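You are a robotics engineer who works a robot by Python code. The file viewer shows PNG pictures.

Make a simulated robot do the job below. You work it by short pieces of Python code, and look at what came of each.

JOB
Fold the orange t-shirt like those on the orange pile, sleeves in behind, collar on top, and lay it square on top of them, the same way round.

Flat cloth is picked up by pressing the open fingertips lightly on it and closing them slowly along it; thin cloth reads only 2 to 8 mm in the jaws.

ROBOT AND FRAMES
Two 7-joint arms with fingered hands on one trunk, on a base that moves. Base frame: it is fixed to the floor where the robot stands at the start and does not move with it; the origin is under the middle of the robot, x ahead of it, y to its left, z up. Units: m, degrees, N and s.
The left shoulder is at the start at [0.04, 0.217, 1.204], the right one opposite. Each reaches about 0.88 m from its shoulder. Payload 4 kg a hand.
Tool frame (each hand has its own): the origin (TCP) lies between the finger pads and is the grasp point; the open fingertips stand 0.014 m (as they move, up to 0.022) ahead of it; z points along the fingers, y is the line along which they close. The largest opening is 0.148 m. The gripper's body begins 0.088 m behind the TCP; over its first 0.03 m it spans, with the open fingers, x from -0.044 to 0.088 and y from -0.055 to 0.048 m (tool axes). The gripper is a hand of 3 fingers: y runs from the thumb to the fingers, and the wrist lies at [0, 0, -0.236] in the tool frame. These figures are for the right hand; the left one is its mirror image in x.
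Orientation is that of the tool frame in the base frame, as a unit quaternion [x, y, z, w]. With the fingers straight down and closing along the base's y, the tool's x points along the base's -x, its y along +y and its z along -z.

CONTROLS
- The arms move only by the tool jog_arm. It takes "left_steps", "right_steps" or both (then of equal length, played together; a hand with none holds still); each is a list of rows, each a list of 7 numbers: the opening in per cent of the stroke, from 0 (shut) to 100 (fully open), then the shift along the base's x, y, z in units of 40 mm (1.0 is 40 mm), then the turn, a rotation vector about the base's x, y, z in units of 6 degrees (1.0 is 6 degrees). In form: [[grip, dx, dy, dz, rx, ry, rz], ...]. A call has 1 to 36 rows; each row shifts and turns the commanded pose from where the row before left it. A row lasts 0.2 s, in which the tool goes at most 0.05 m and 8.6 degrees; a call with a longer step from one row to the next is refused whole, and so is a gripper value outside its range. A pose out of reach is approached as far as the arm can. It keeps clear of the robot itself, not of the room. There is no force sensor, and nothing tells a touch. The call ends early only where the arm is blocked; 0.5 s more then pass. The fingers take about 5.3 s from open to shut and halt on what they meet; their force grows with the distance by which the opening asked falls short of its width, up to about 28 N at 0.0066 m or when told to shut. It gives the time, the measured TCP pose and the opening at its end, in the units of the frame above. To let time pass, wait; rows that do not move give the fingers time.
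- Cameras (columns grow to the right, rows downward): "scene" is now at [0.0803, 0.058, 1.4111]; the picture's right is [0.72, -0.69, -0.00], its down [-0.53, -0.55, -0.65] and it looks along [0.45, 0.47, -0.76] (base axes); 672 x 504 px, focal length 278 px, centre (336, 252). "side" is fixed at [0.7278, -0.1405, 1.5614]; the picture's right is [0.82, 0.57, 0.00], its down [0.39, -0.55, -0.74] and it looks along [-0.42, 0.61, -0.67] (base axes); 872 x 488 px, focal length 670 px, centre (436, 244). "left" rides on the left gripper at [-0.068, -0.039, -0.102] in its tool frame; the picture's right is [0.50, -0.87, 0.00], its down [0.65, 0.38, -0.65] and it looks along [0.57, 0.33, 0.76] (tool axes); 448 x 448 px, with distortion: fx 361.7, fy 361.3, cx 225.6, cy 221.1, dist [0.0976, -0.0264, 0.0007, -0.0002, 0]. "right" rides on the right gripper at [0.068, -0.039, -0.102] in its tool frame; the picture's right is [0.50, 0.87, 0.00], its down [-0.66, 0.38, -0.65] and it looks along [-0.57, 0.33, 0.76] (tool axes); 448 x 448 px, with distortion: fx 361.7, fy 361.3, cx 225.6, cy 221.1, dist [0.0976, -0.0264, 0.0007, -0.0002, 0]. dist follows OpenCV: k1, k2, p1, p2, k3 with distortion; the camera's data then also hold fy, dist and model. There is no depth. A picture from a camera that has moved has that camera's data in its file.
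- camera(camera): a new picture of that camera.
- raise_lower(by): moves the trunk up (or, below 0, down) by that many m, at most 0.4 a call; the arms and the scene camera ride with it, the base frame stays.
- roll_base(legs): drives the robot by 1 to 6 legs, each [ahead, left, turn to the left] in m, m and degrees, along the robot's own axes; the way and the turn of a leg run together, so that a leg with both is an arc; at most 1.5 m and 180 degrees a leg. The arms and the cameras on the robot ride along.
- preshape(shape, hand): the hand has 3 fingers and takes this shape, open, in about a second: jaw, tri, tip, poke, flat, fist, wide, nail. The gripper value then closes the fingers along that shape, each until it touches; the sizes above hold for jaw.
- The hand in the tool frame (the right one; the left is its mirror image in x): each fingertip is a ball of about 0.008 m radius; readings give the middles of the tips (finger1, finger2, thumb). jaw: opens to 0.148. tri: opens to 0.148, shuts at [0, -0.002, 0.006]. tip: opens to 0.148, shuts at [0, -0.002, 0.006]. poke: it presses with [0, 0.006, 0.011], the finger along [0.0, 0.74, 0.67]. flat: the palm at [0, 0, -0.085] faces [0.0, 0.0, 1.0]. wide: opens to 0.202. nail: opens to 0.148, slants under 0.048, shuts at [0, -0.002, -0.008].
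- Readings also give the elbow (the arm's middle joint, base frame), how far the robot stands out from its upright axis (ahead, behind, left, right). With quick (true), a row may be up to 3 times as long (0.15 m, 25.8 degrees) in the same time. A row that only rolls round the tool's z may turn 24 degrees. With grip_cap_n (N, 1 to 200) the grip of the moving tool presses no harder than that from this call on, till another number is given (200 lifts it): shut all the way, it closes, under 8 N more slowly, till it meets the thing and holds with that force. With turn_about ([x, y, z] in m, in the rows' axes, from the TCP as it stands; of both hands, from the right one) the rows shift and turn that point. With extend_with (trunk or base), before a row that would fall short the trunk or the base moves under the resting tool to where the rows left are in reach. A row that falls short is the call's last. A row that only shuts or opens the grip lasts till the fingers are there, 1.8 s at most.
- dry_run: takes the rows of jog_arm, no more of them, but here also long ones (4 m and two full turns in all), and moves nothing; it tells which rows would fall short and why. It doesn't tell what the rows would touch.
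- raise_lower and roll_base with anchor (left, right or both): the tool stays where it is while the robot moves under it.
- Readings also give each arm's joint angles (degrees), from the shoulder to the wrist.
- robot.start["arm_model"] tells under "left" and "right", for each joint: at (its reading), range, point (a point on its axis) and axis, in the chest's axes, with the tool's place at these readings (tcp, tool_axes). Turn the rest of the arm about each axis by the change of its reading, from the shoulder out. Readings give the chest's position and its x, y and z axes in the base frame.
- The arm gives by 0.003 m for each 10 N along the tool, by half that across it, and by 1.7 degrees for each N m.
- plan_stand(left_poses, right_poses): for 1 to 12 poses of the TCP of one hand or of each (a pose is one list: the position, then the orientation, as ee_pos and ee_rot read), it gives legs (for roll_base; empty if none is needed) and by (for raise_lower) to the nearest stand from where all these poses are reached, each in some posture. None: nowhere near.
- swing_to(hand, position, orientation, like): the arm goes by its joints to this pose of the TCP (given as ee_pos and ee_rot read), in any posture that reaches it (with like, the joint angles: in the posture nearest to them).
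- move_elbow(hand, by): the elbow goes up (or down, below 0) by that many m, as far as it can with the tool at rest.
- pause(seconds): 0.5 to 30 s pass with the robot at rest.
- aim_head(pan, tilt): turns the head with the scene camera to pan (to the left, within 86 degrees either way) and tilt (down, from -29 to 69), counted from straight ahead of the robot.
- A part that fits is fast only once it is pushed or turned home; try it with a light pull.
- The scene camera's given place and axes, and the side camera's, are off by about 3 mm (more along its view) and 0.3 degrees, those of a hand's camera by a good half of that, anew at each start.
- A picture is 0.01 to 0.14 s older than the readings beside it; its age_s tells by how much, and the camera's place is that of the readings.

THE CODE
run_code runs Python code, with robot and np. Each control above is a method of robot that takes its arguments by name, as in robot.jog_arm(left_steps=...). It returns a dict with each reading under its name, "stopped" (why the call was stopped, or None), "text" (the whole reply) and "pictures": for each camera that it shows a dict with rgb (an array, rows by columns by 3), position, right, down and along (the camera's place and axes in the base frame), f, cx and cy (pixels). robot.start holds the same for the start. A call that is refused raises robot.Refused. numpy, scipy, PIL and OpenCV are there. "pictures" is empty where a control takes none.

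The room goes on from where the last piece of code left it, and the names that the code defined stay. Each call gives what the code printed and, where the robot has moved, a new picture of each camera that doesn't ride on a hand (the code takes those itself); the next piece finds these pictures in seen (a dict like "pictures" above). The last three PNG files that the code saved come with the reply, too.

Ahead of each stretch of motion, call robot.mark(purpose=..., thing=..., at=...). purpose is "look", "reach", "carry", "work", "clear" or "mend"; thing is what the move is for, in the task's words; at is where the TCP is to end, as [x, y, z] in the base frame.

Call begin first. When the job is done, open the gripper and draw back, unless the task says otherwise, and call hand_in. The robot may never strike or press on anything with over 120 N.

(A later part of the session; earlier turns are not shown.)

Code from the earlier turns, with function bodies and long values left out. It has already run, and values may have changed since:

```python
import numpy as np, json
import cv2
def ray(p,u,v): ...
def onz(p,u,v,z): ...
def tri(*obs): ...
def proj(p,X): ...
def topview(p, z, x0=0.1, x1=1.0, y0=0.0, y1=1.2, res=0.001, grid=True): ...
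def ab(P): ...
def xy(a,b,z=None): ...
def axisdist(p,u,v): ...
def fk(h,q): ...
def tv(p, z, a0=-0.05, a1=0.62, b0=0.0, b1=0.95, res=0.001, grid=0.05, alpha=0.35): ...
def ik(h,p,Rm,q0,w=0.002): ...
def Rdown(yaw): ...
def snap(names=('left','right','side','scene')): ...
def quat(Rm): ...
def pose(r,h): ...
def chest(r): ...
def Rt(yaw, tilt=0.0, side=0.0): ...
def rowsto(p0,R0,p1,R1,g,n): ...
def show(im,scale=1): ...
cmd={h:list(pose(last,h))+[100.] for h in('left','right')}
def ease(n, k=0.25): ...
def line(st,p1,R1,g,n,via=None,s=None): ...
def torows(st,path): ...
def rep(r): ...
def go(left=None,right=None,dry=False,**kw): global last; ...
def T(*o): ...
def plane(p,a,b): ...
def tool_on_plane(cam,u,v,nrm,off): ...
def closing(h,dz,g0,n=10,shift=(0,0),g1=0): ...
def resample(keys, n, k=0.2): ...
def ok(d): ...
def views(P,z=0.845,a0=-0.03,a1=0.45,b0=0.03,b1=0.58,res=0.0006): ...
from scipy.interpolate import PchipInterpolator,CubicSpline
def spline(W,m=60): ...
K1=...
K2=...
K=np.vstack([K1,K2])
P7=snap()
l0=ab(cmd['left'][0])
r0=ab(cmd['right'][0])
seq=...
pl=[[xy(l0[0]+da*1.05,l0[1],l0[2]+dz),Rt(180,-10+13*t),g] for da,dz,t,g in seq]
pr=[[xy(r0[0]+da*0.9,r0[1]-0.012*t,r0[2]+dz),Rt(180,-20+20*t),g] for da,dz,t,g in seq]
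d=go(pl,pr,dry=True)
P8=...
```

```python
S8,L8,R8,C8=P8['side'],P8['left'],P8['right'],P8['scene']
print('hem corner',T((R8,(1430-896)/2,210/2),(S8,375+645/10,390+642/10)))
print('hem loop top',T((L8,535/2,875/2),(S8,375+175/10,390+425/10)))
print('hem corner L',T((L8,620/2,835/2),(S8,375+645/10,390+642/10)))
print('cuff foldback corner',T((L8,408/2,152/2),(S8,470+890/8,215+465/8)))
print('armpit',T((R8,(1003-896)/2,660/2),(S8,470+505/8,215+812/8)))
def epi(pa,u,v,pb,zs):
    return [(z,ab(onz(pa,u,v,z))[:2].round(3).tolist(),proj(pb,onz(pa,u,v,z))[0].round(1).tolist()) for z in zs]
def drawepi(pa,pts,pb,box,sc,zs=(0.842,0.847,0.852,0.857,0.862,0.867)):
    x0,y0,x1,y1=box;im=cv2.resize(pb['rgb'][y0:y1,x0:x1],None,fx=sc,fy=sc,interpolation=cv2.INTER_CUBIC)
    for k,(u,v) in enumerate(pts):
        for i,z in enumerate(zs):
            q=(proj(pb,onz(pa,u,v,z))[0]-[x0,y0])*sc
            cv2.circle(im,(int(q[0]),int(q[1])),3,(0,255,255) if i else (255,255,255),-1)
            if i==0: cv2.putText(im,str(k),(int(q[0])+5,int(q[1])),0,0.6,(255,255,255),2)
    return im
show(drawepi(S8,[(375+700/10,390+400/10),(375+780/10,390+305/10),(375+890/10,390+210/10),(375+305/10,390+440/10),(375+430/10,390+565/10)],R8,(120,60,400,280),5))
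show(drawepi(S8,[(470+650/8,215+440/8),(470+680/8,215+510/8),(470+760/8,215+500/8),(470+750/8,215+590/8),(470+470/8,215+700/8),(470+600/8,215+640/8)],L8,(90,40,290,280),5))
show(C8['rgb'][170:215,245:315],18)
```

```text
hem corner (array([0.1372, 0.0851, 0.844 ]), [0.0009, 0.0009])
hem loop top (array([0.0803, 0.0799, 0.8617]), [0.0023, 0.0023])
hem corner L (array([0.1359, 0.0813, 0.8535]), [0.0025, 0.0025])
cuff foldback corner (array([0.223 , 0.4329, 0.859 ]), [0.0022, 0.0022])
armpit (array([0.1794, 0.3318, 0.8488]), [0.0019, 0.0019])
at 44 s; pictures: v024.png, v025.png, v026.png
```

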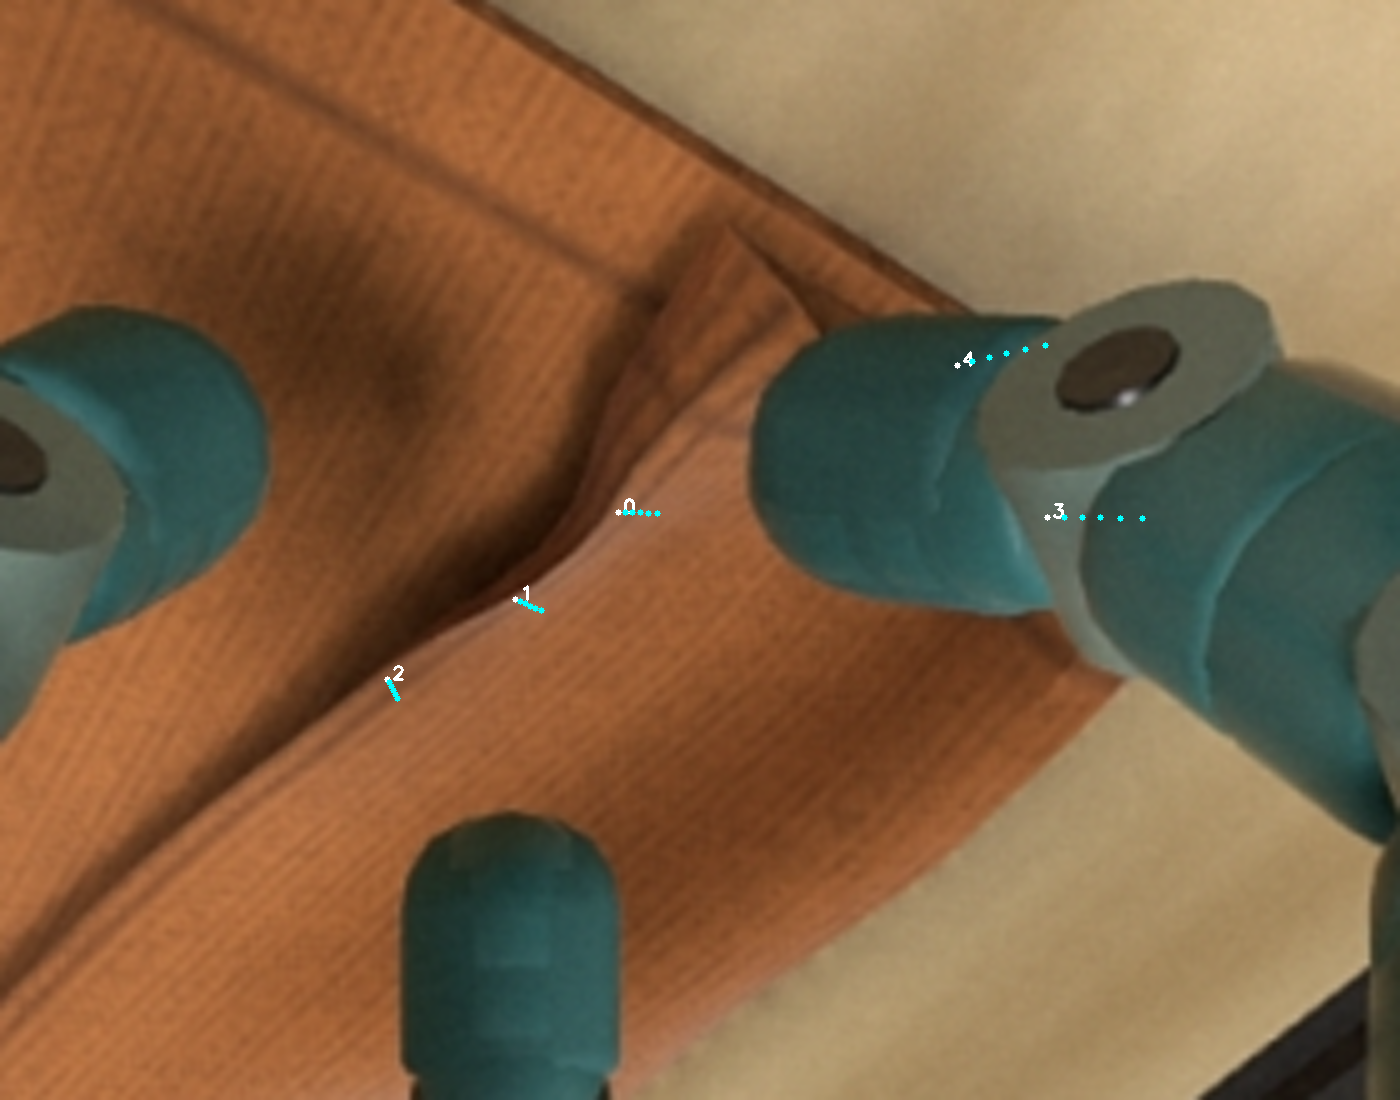

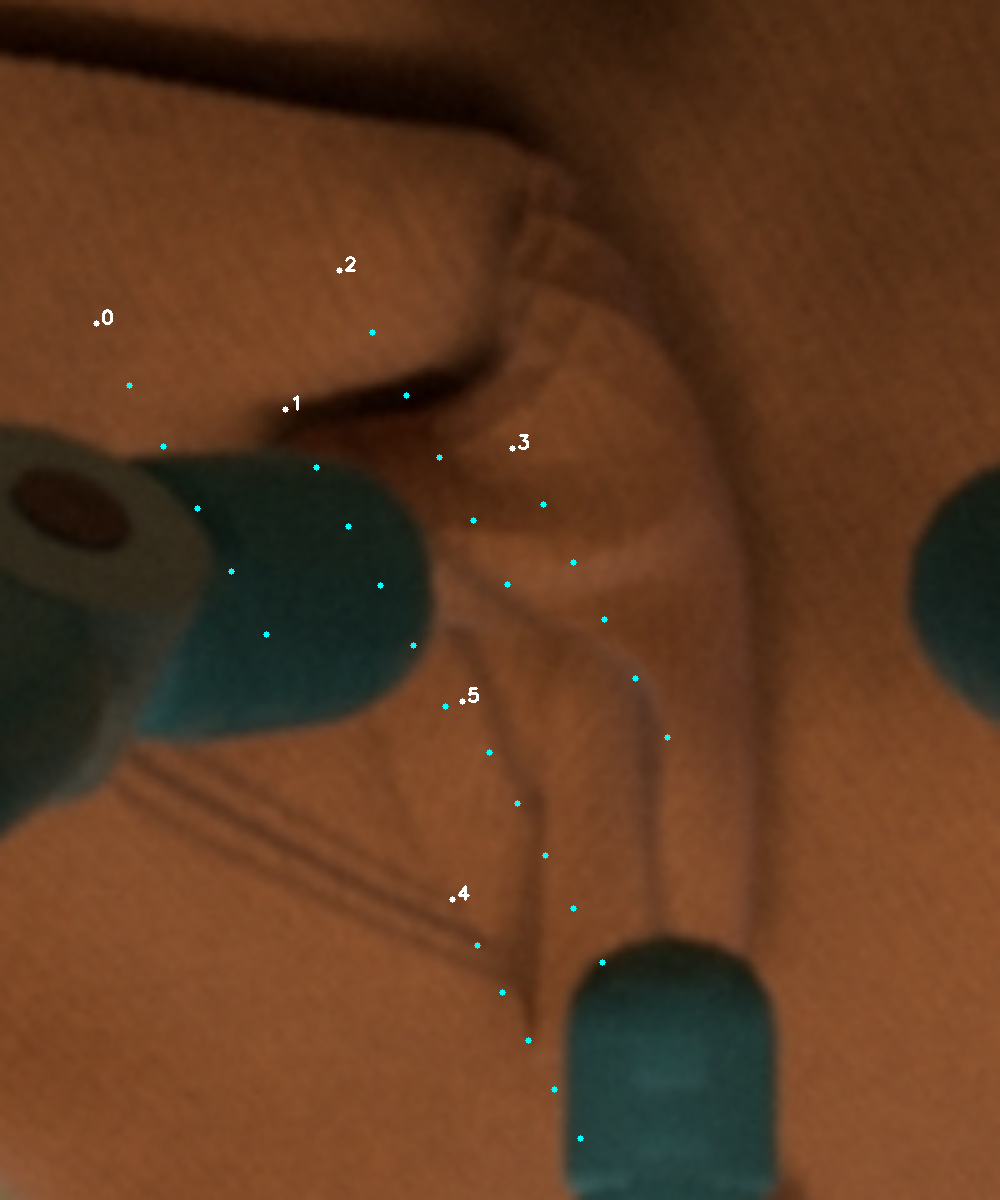

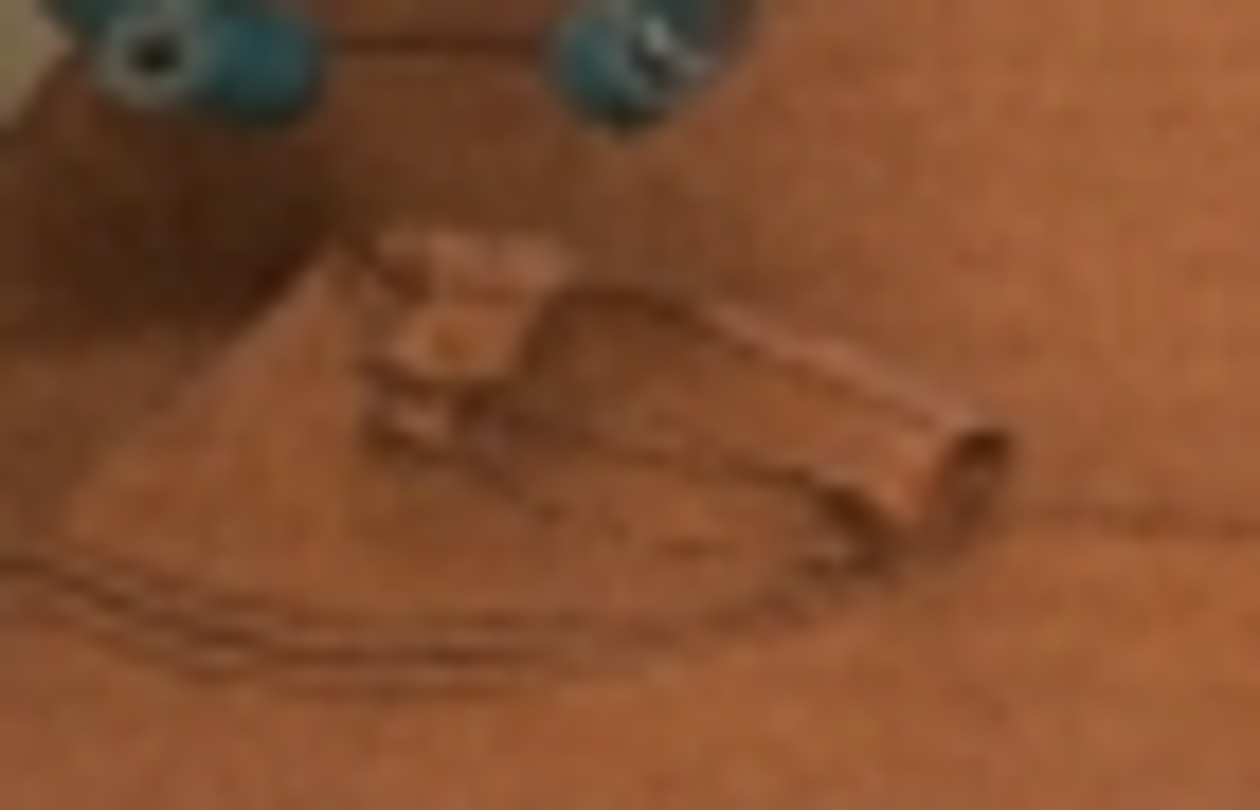

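```python
YL,YR=120,240
pl=line(cmd['left'],xy(0.186,0.418,0.889),Rt(YL),25,8);pr=line(cmd['right'],xy(0.136,0.112,0.885),Rt(YR,-4),25,8)
d=go(pl,pr,dry=True)
if ok(d):
    robot.mark(purpose='mend',thing="t-shirt's near sleeve and hem corner, to lay the fold again",at=xy(0.186,0.418,0.865).tolist())
    r=go(pl,pr);P9=snap()
    show(np.hstack([P9['left']['rgb'],P9['right']['rgb']]),2)
    show(np.hstack([tv(P9['left'],0.853,0.08,0.28,0.32,0.52,res=0.00025,grid=0.02),tv(P9['right'],0.850,0.04,0.24,0.04,0.24,res=0.00025,grid=0.02)]))
```

```text
left_steps 8 max step 0.006656435848123503 9.101208889608534
right_steps 8 max step 0.0057680327686485 9.109211730796282
every row is in reach
left fingertips at the last pose, as now bent (base frame): [[0.476, 0.567, 0.883], [0.441, 0.535, 0.883], [0.487, 0.52, 0.883]]
right fingertips at the last pose, as now bent (base frame): [[0.502, 0.208, 0.88], [0.457, 0.223, 0.883], [0.492, 0.256, 0.88]]
Traceback (most recent call last):
  File "code25", line 7, in <module>
    r=go(pl,pr);P9=snap()
  File "code10", line 35, in go
    r=robot.jog_arm(**a,**kw)
Refused: row 3 steps farther than a row can; nothing moved
at 44 s; pictures: scene, side
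```

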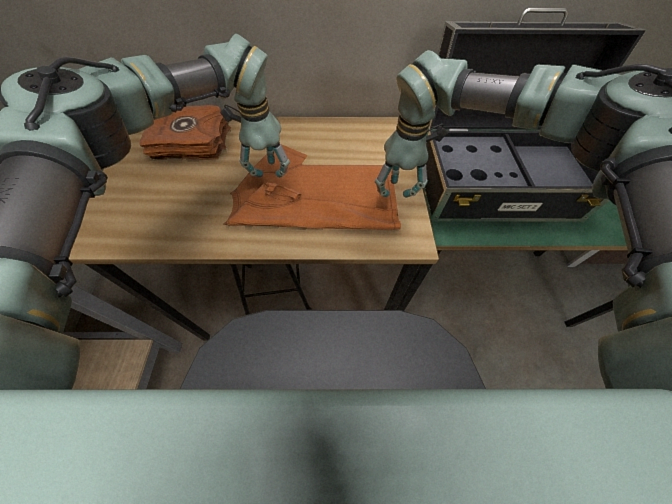

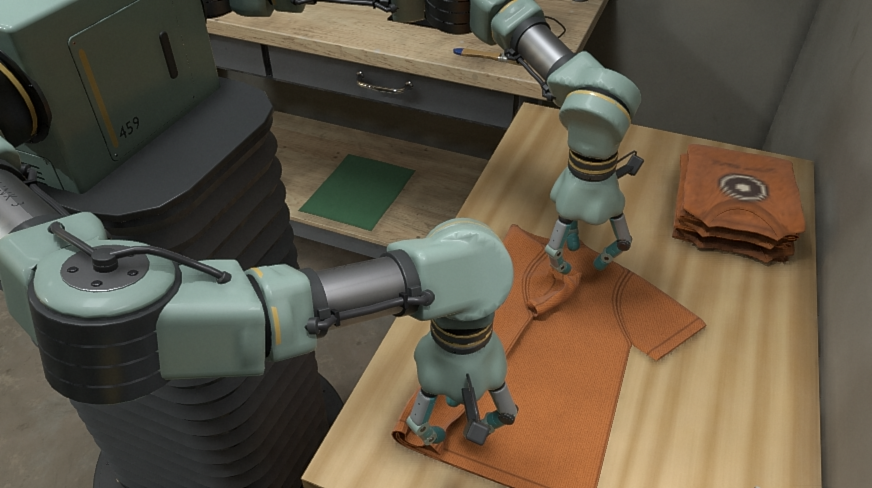

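```python
pl=line(cmd['left'],xy(0.186,0.418,0.889),Rt(YL),25,10);pr=line(cmd['right'],xy(0.136,0.112,0.885),Rt(YR,-4),25,10)
robot.mark(purpose='mend',thing="t-shirt's near sleeve and hem corner, to lay the fold again",at=xy(0.186,0.418,0.865).tolist())
r=go(pl,pr);P9=snap()
show(np.hstack([P9['left']['rgb'],P9['right']['rgb']]),2)
show(np.hstack([tv(P9['left'],0.853,0.08,0.28,0.32,0.52,res=0.00025,grid=0.02),tv(P9['right'],0.850,0.04,0.24,0.04,0.24,res=0.00025,grid=0.02)]))
```

```text
t 46.6 stopped None robot [-0.4239  0.2378] 12.9 chest z 1.2045
left ab [0.1867 0.418  0.8893] err [ 0.7057 -0.0423  0.3   ] rot err 0.2 w 0.0372 q [90.8, 22.4, -108.2, 65.6, -107.6, 87.8, -44.3] elb [-0.0409  0.5731  1.201 ]
   tips [[-0.0237, 0.013, 0.0058], [0.0233, 0.013, 0.0054], [0.0002, -0.0263, 0.0061]] z [0.8835, 0.8839, 0.8832]
right ab [0.1349 0.1103 0.8868] err [-1.0674 -1.7018  1.8   ] rot err 0.2 w 0.0364 q [91.9, 22.6, -109.2, 77.2, -107.1, 89.0, -33.2] elb [-0.0354 -0.0864  1.207 ]
   tips [[0.0231, 0.014, 0.0061], [-0.0229, 0.0142, 0.006], [0.0002, -0.0267, 0.0058]] z [0.8799, 0.8827, 0.88]
at 47 s; pictures: scene, side, v027.png, v028.png
```

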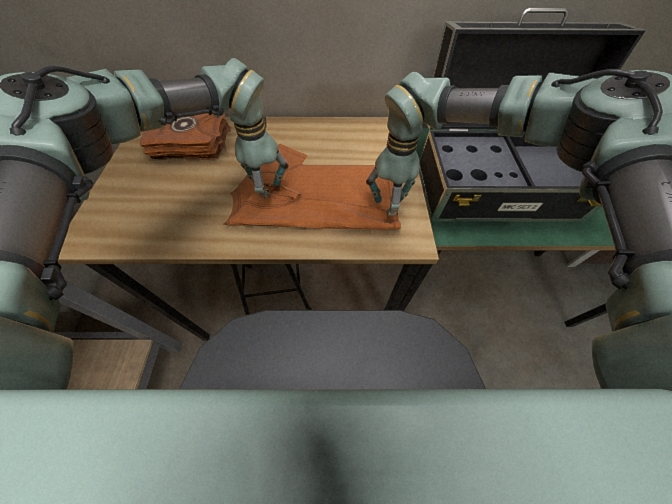

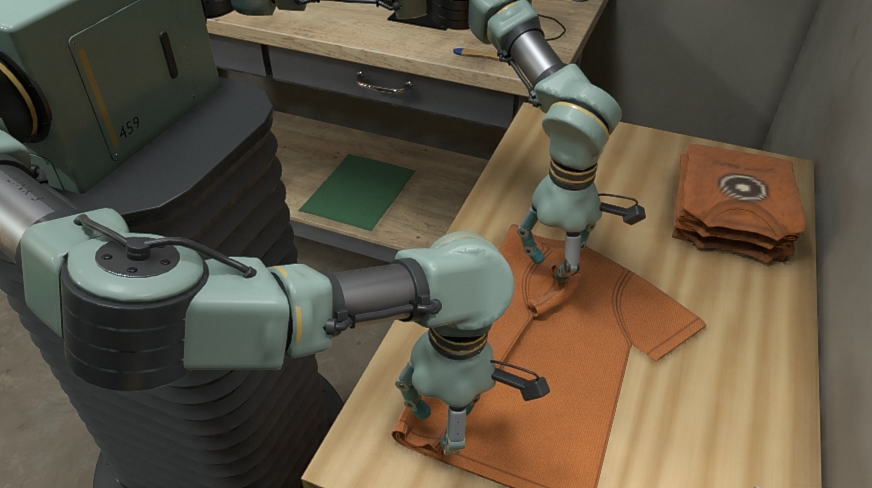

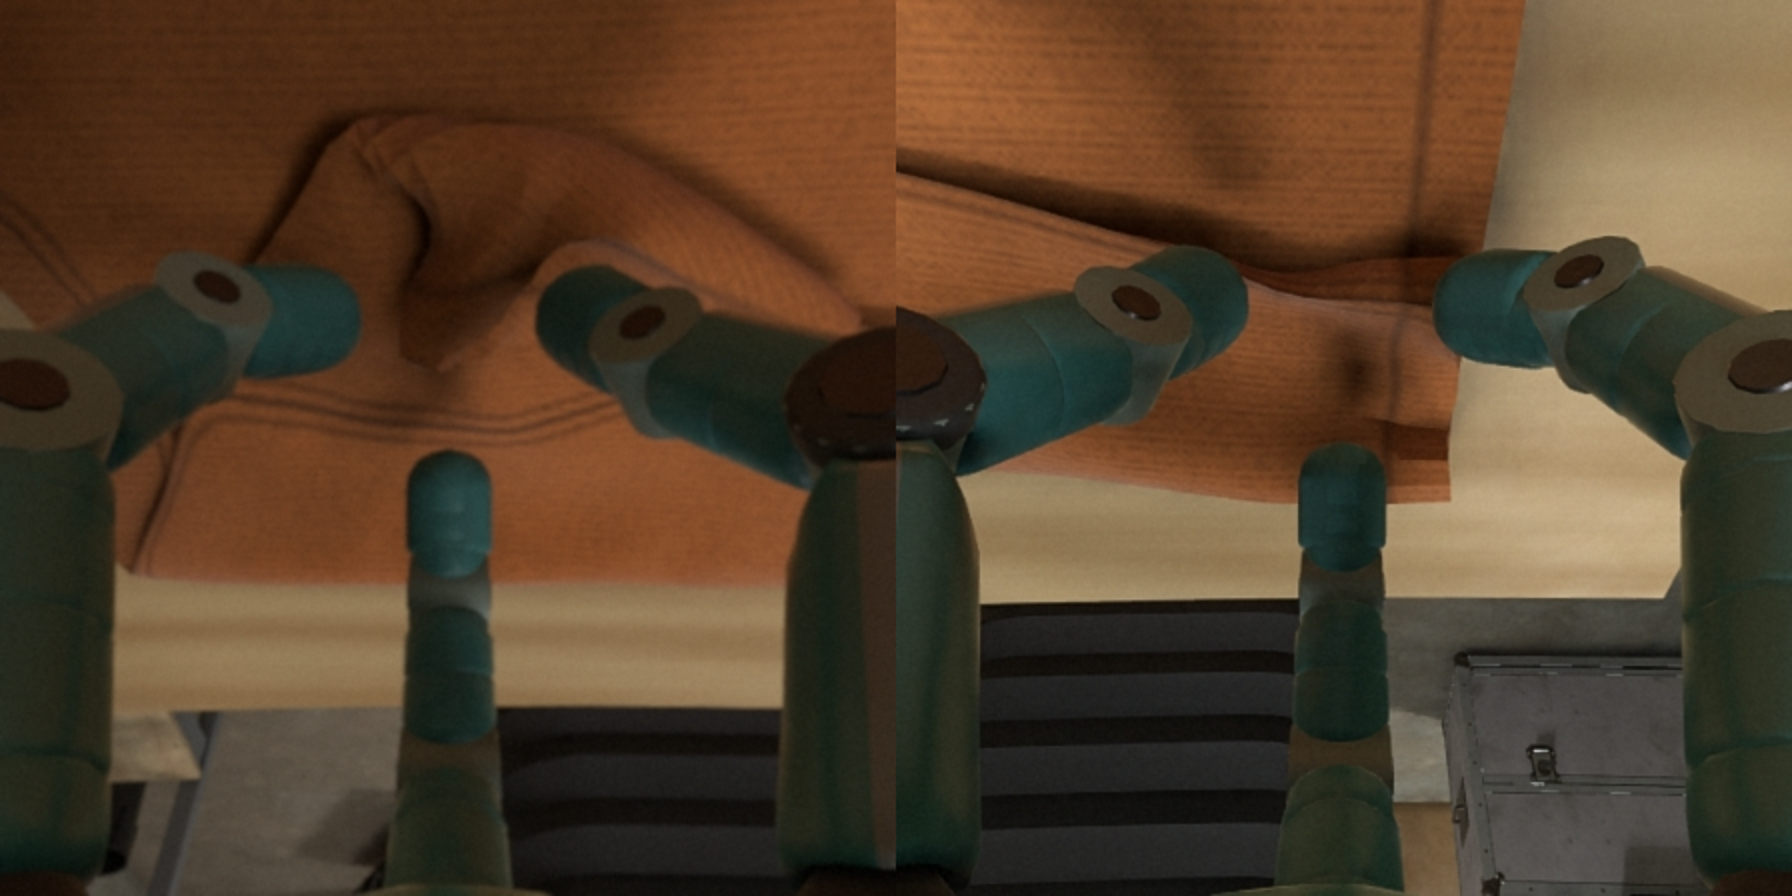

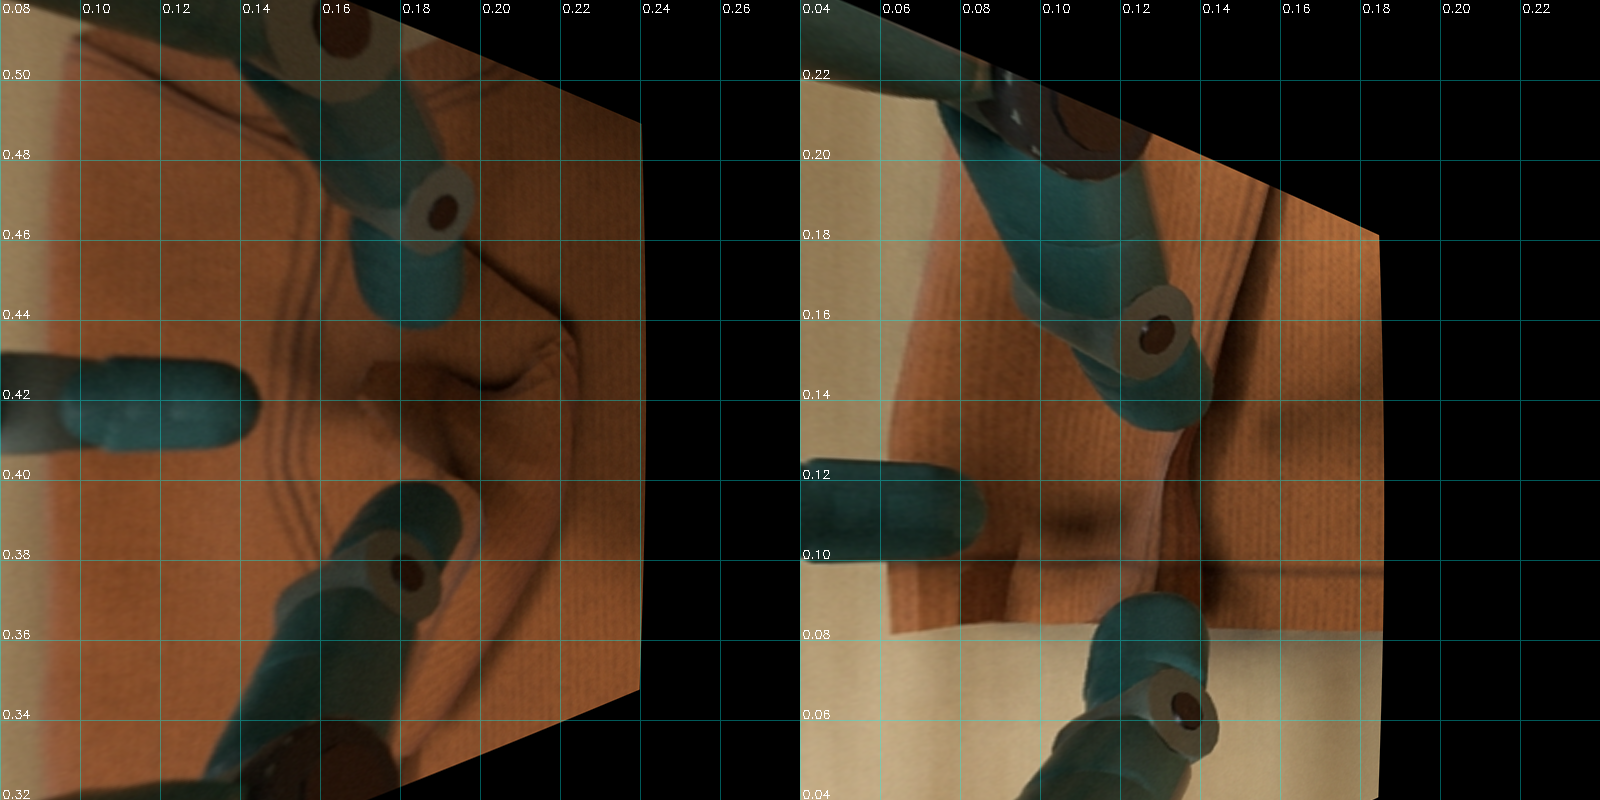

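```python
L9=P9['left']
print(T((L9,425/2,365/2),(S8,470+650/8,215+430/8)),T((L9,425/2,365/2),(C8,245+405/18,170+430/18)),T((L9,425/2,365/2),(S8,470+650/8,215+430/8),(C8,245+405/18,170+430/18)))
print('hump',T((L9,570/2,243/2),(L8,440/2,345/2)))
show(np.hstack([drawepi(L9,[(402/2,350/2),(445/2,370/2),(420/2,240/2),(540/2,265/2)],C8,(250,175,300,215),18),drawepi(L9,[(402/2,350/2),(445/2,370/2),(420/2,240/2),(540/2,265/2)],S8,(535,255,585,295),18)]))
```

```text
(array([0.177 , 0.4238, 0.8609]), [0.0005, 0.0005]) (array([0.1789, 0.4238, 0.8643]), [0.0, 0.0]) (array([0.1783, 0.4233, 0.8631]), [0.0006, 0.0017, 0.0014])
hump (array([0.2123, 0.3988, 0.8784]), [0.0001, 0.0001])
at 47 s; pictures: v029.png
```

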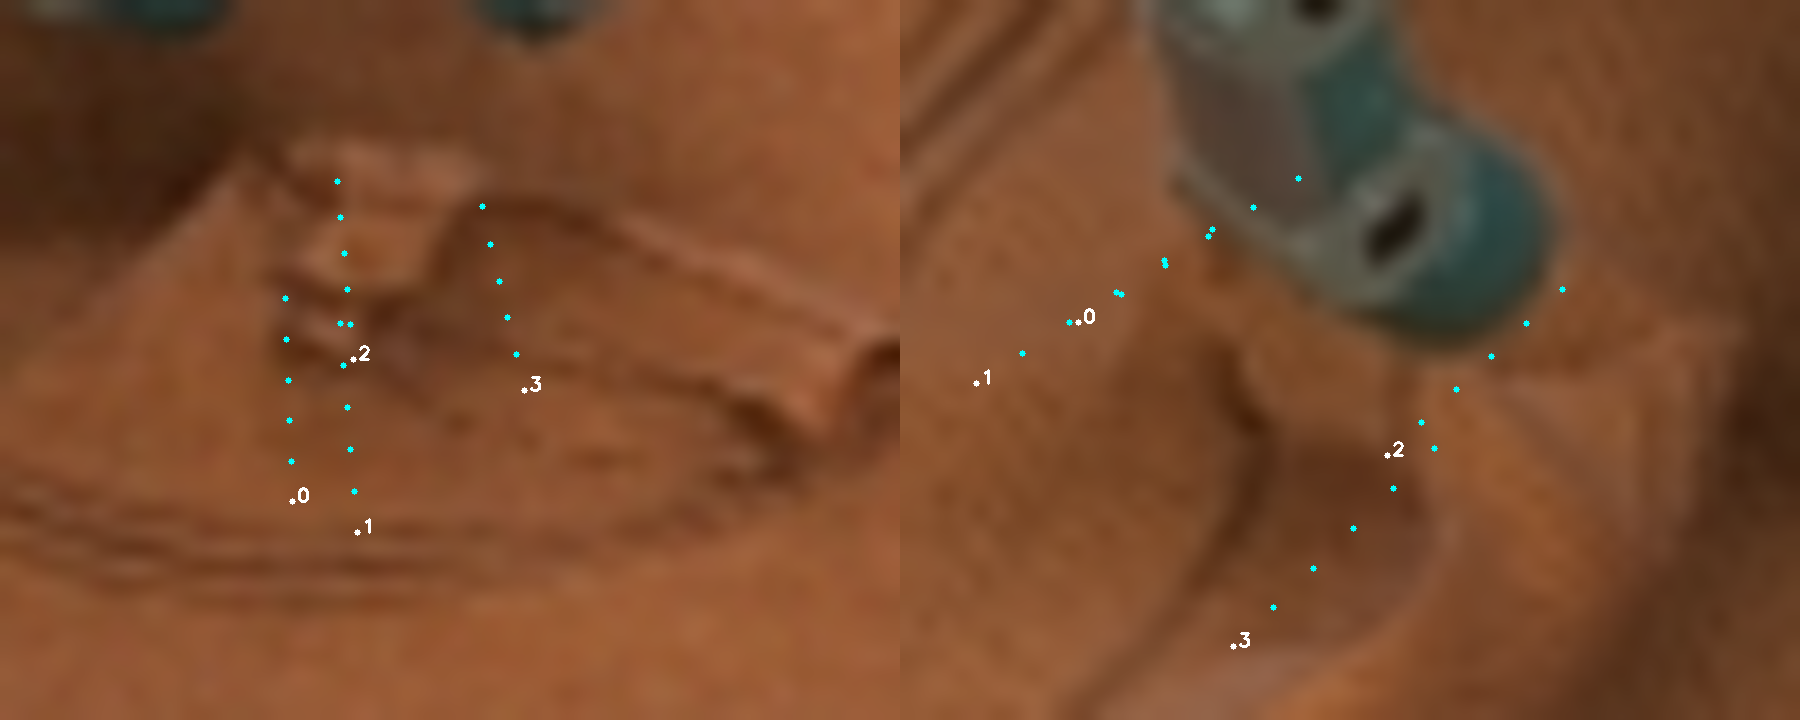

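```python
pl=line(cmd['left'],xy(0.183,0.423,0.8638),Rt(YL),25,5);pr=line(cmd['right'],xy(0.136,0.110,0.8578),Rt(YR,-4),25,5)
sv={h:list(cmd[h]) for h in cmd}
cmd['left']=list(pl[-1]);cmd['right']=list(pr[-1])
cl=closing('left',0,25,n=8);cr=closing('right',0,25,n=8,shift=(-0.008,0))
cmd.update(sv)
r=go(pl+[pl[-1]]+cl,pr+[pr[-1]]+cr);P10=snap()
show(np.hstack([P10['left']['rgb'],P10['right']['rgb']]),2)
show(np.hstack([cv2.resize(P10['side']['rgb'][220:340,490:620],None,fx=7,fy=7,interpolation=cv2.INTER_CUBIC),cv2.resize(P10['side']['rgb'][368:488,370:500],None,fx=7,fy=7,interpolation=cv2.INTER_CUBIC)]))
```

```text
t 50.2 stopped None robot [-0.4239  0.2378] 12.9 chest z 1.2045
left ab [0.1839 0.4226 0.8641] err [ 0.9295 -0.4388  0.3   ] rot err 0.1 w 0.0156 q [88.3, 22.7, -108.2, 65.2, -108.3, 85.4, -43.6] elb [-0.0414  0.5753  1.186 ]
   tips [[-0.0048, 0.0048, 0.0009], [0.006, 0.003, 0.001], [-0.0001, -0.0106, 0.003]] z [0.8632, 0.8631, 0.8611]
right ab [0.1267 0.108  0.8591] err [-1.3491 -1.9765  1.3   ] rot err 0.2 w 0.0168 q [89.1, 23.2, -109.6, 78.4, -108.6, 86.3, -30.7] elb [-0.0372 -0.0901  1.19  ]
   tips [[0.0073, 0.0019, 0.001], [-0.0068, 0.0029, 0.0004], [0.0008, -0.0092, 0.002]] z [0.8577, 0.8592, 0.8567]
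at 50 s; pictures: scene, side, v030.png, v031.png
```

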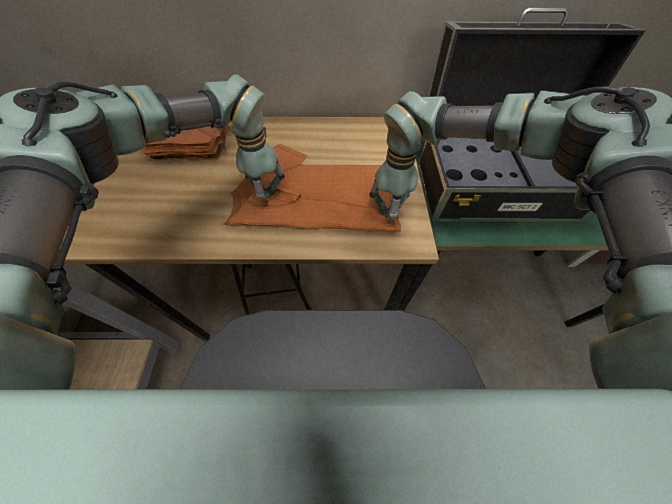

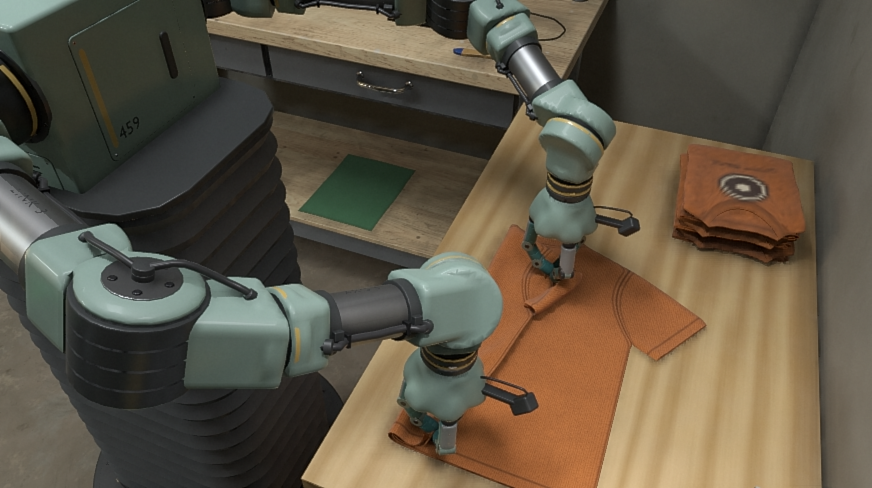

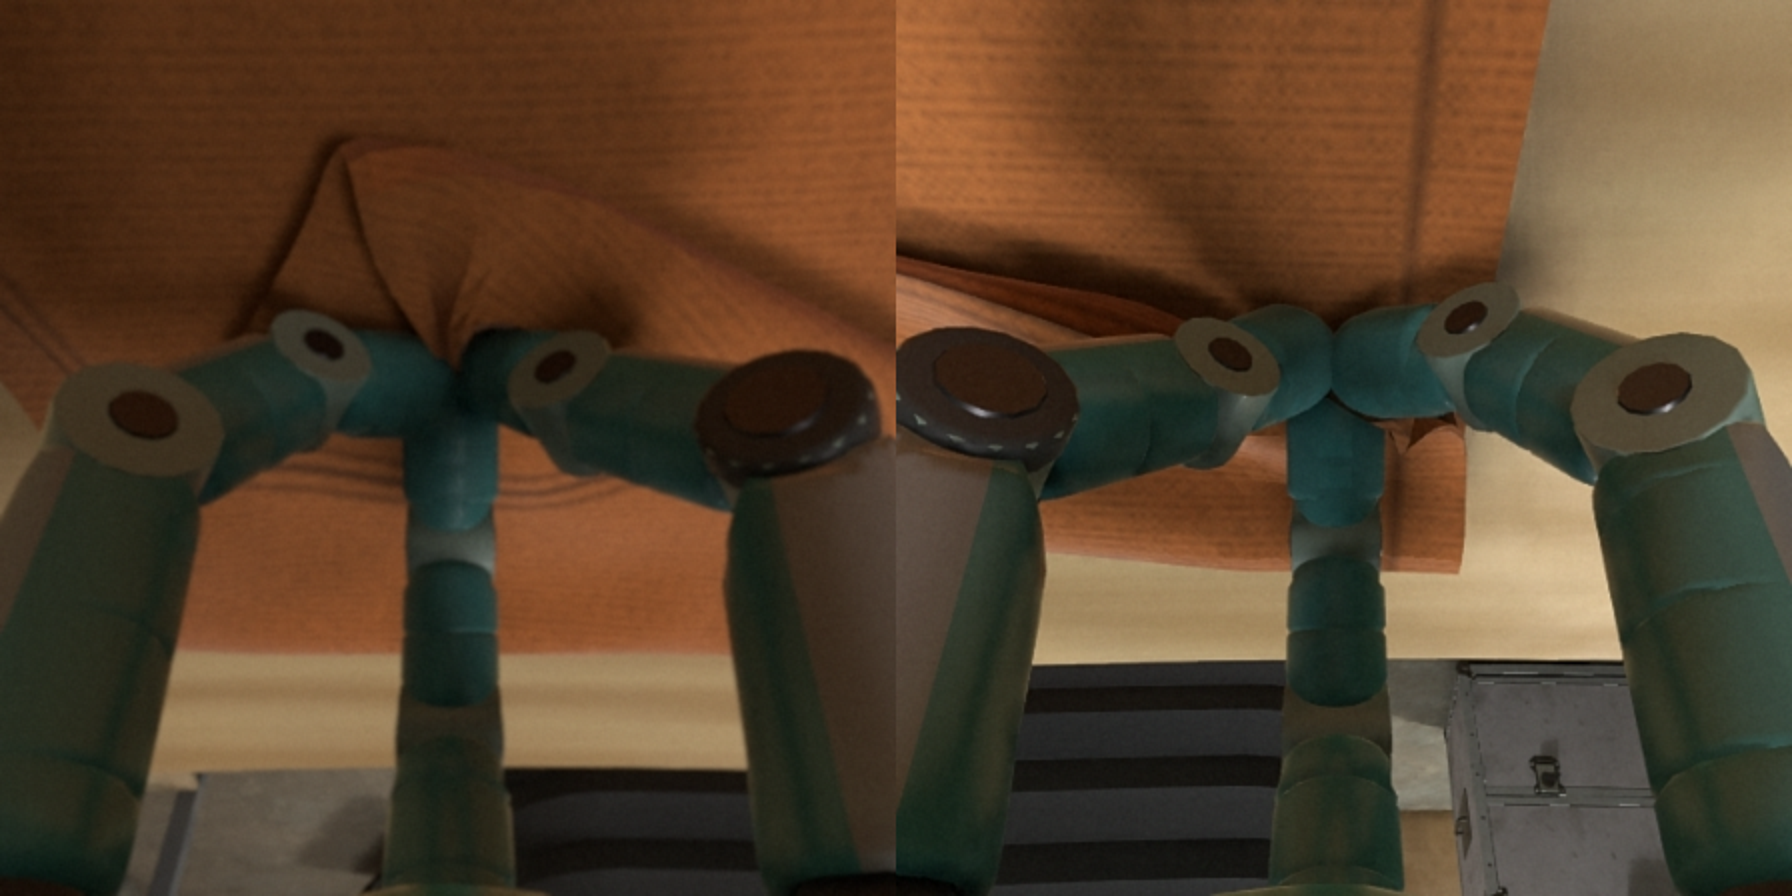

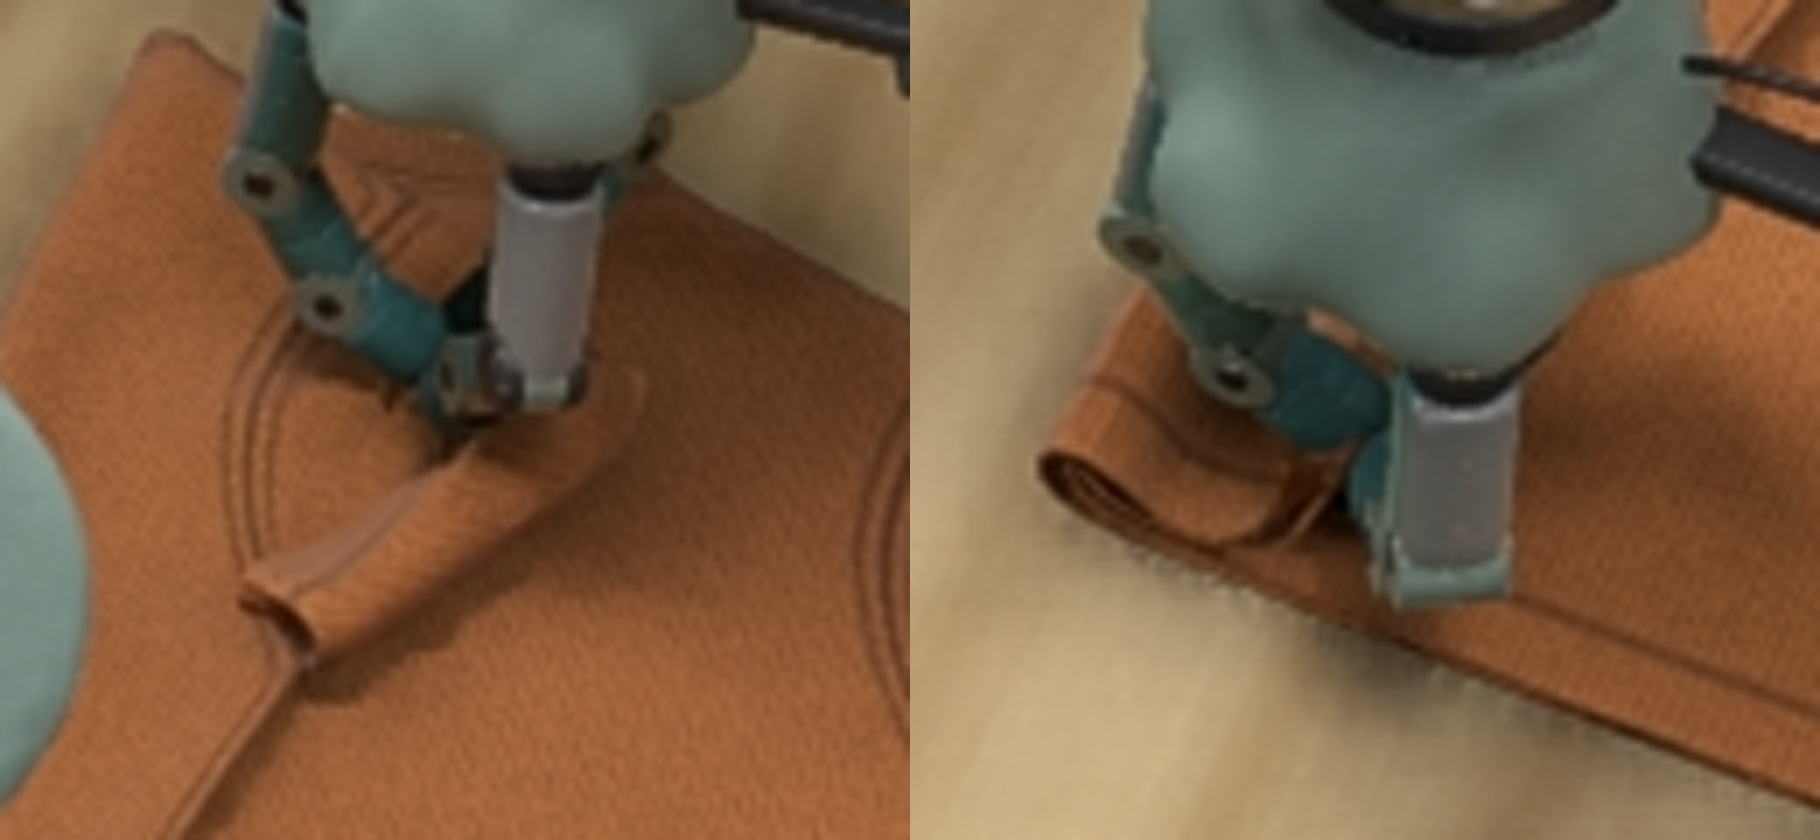

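```python
l0=ab(cmd['left'][0]);r0=ab(cmd['right'][0])
K=resample(spline([list(l0)+list(r0)+[0,-4],[0.180,0.421,0.900,0.122,0.110,0.868,0,-4],[0.150,0.417,0.950,0.103,0.109,0.886,0,-4],[0.090,0.414,0.985,0.080,0.108,0.899,0,-4]]),11)
pl=[[xy(*k[0:3]),Rt(YL,k[6]),0] for k in K];pr=[[xy(*k[3:6]),Rt(YR,k[7]),0] for k in K]
r=go(pl,pr);P11=snap();views(P11)
```

```text
t 57.1 stopped None robot [-0.4239  0.2378] 12.9 chest z 1.2045
left ab [0.0908 0.414  0.9853] err [ 0.8095 -0.0433  0.3   ] rot err 0.1 w 0.0156 q [103.2, 33.5, -106.8, 97.2, -108.9, 94.8, -28.0] elb [-0.0757  0.6381  1.27  ]
   tips [[-0.0051, 0.0052, 0.0011], [0.006, 0.003, 0.001], [-0.0001, -0.0106, 0.003]] z [0.9842, 0.9843, 0.9823]
right ab [0.079  0.1065 0.9007] err [-0.9837 -1.4828  1.7   ] rot err 0.6 w 0.0168 q [94.1, 28.4, -108.9, 93.8, -109.7, 89.0, -22.3] elb [-0.0492 -0.1213  1.22  ]
   tips [[0.0073, 0.0019, 0.001], [-0.0068, 0.0029, 0.0004], [0.0008, -0.0092, 0.002]] z [0.8993, 0.9009, 0.8983]
at 57 s; pictures: scene, side, v032.png, v033.png
```

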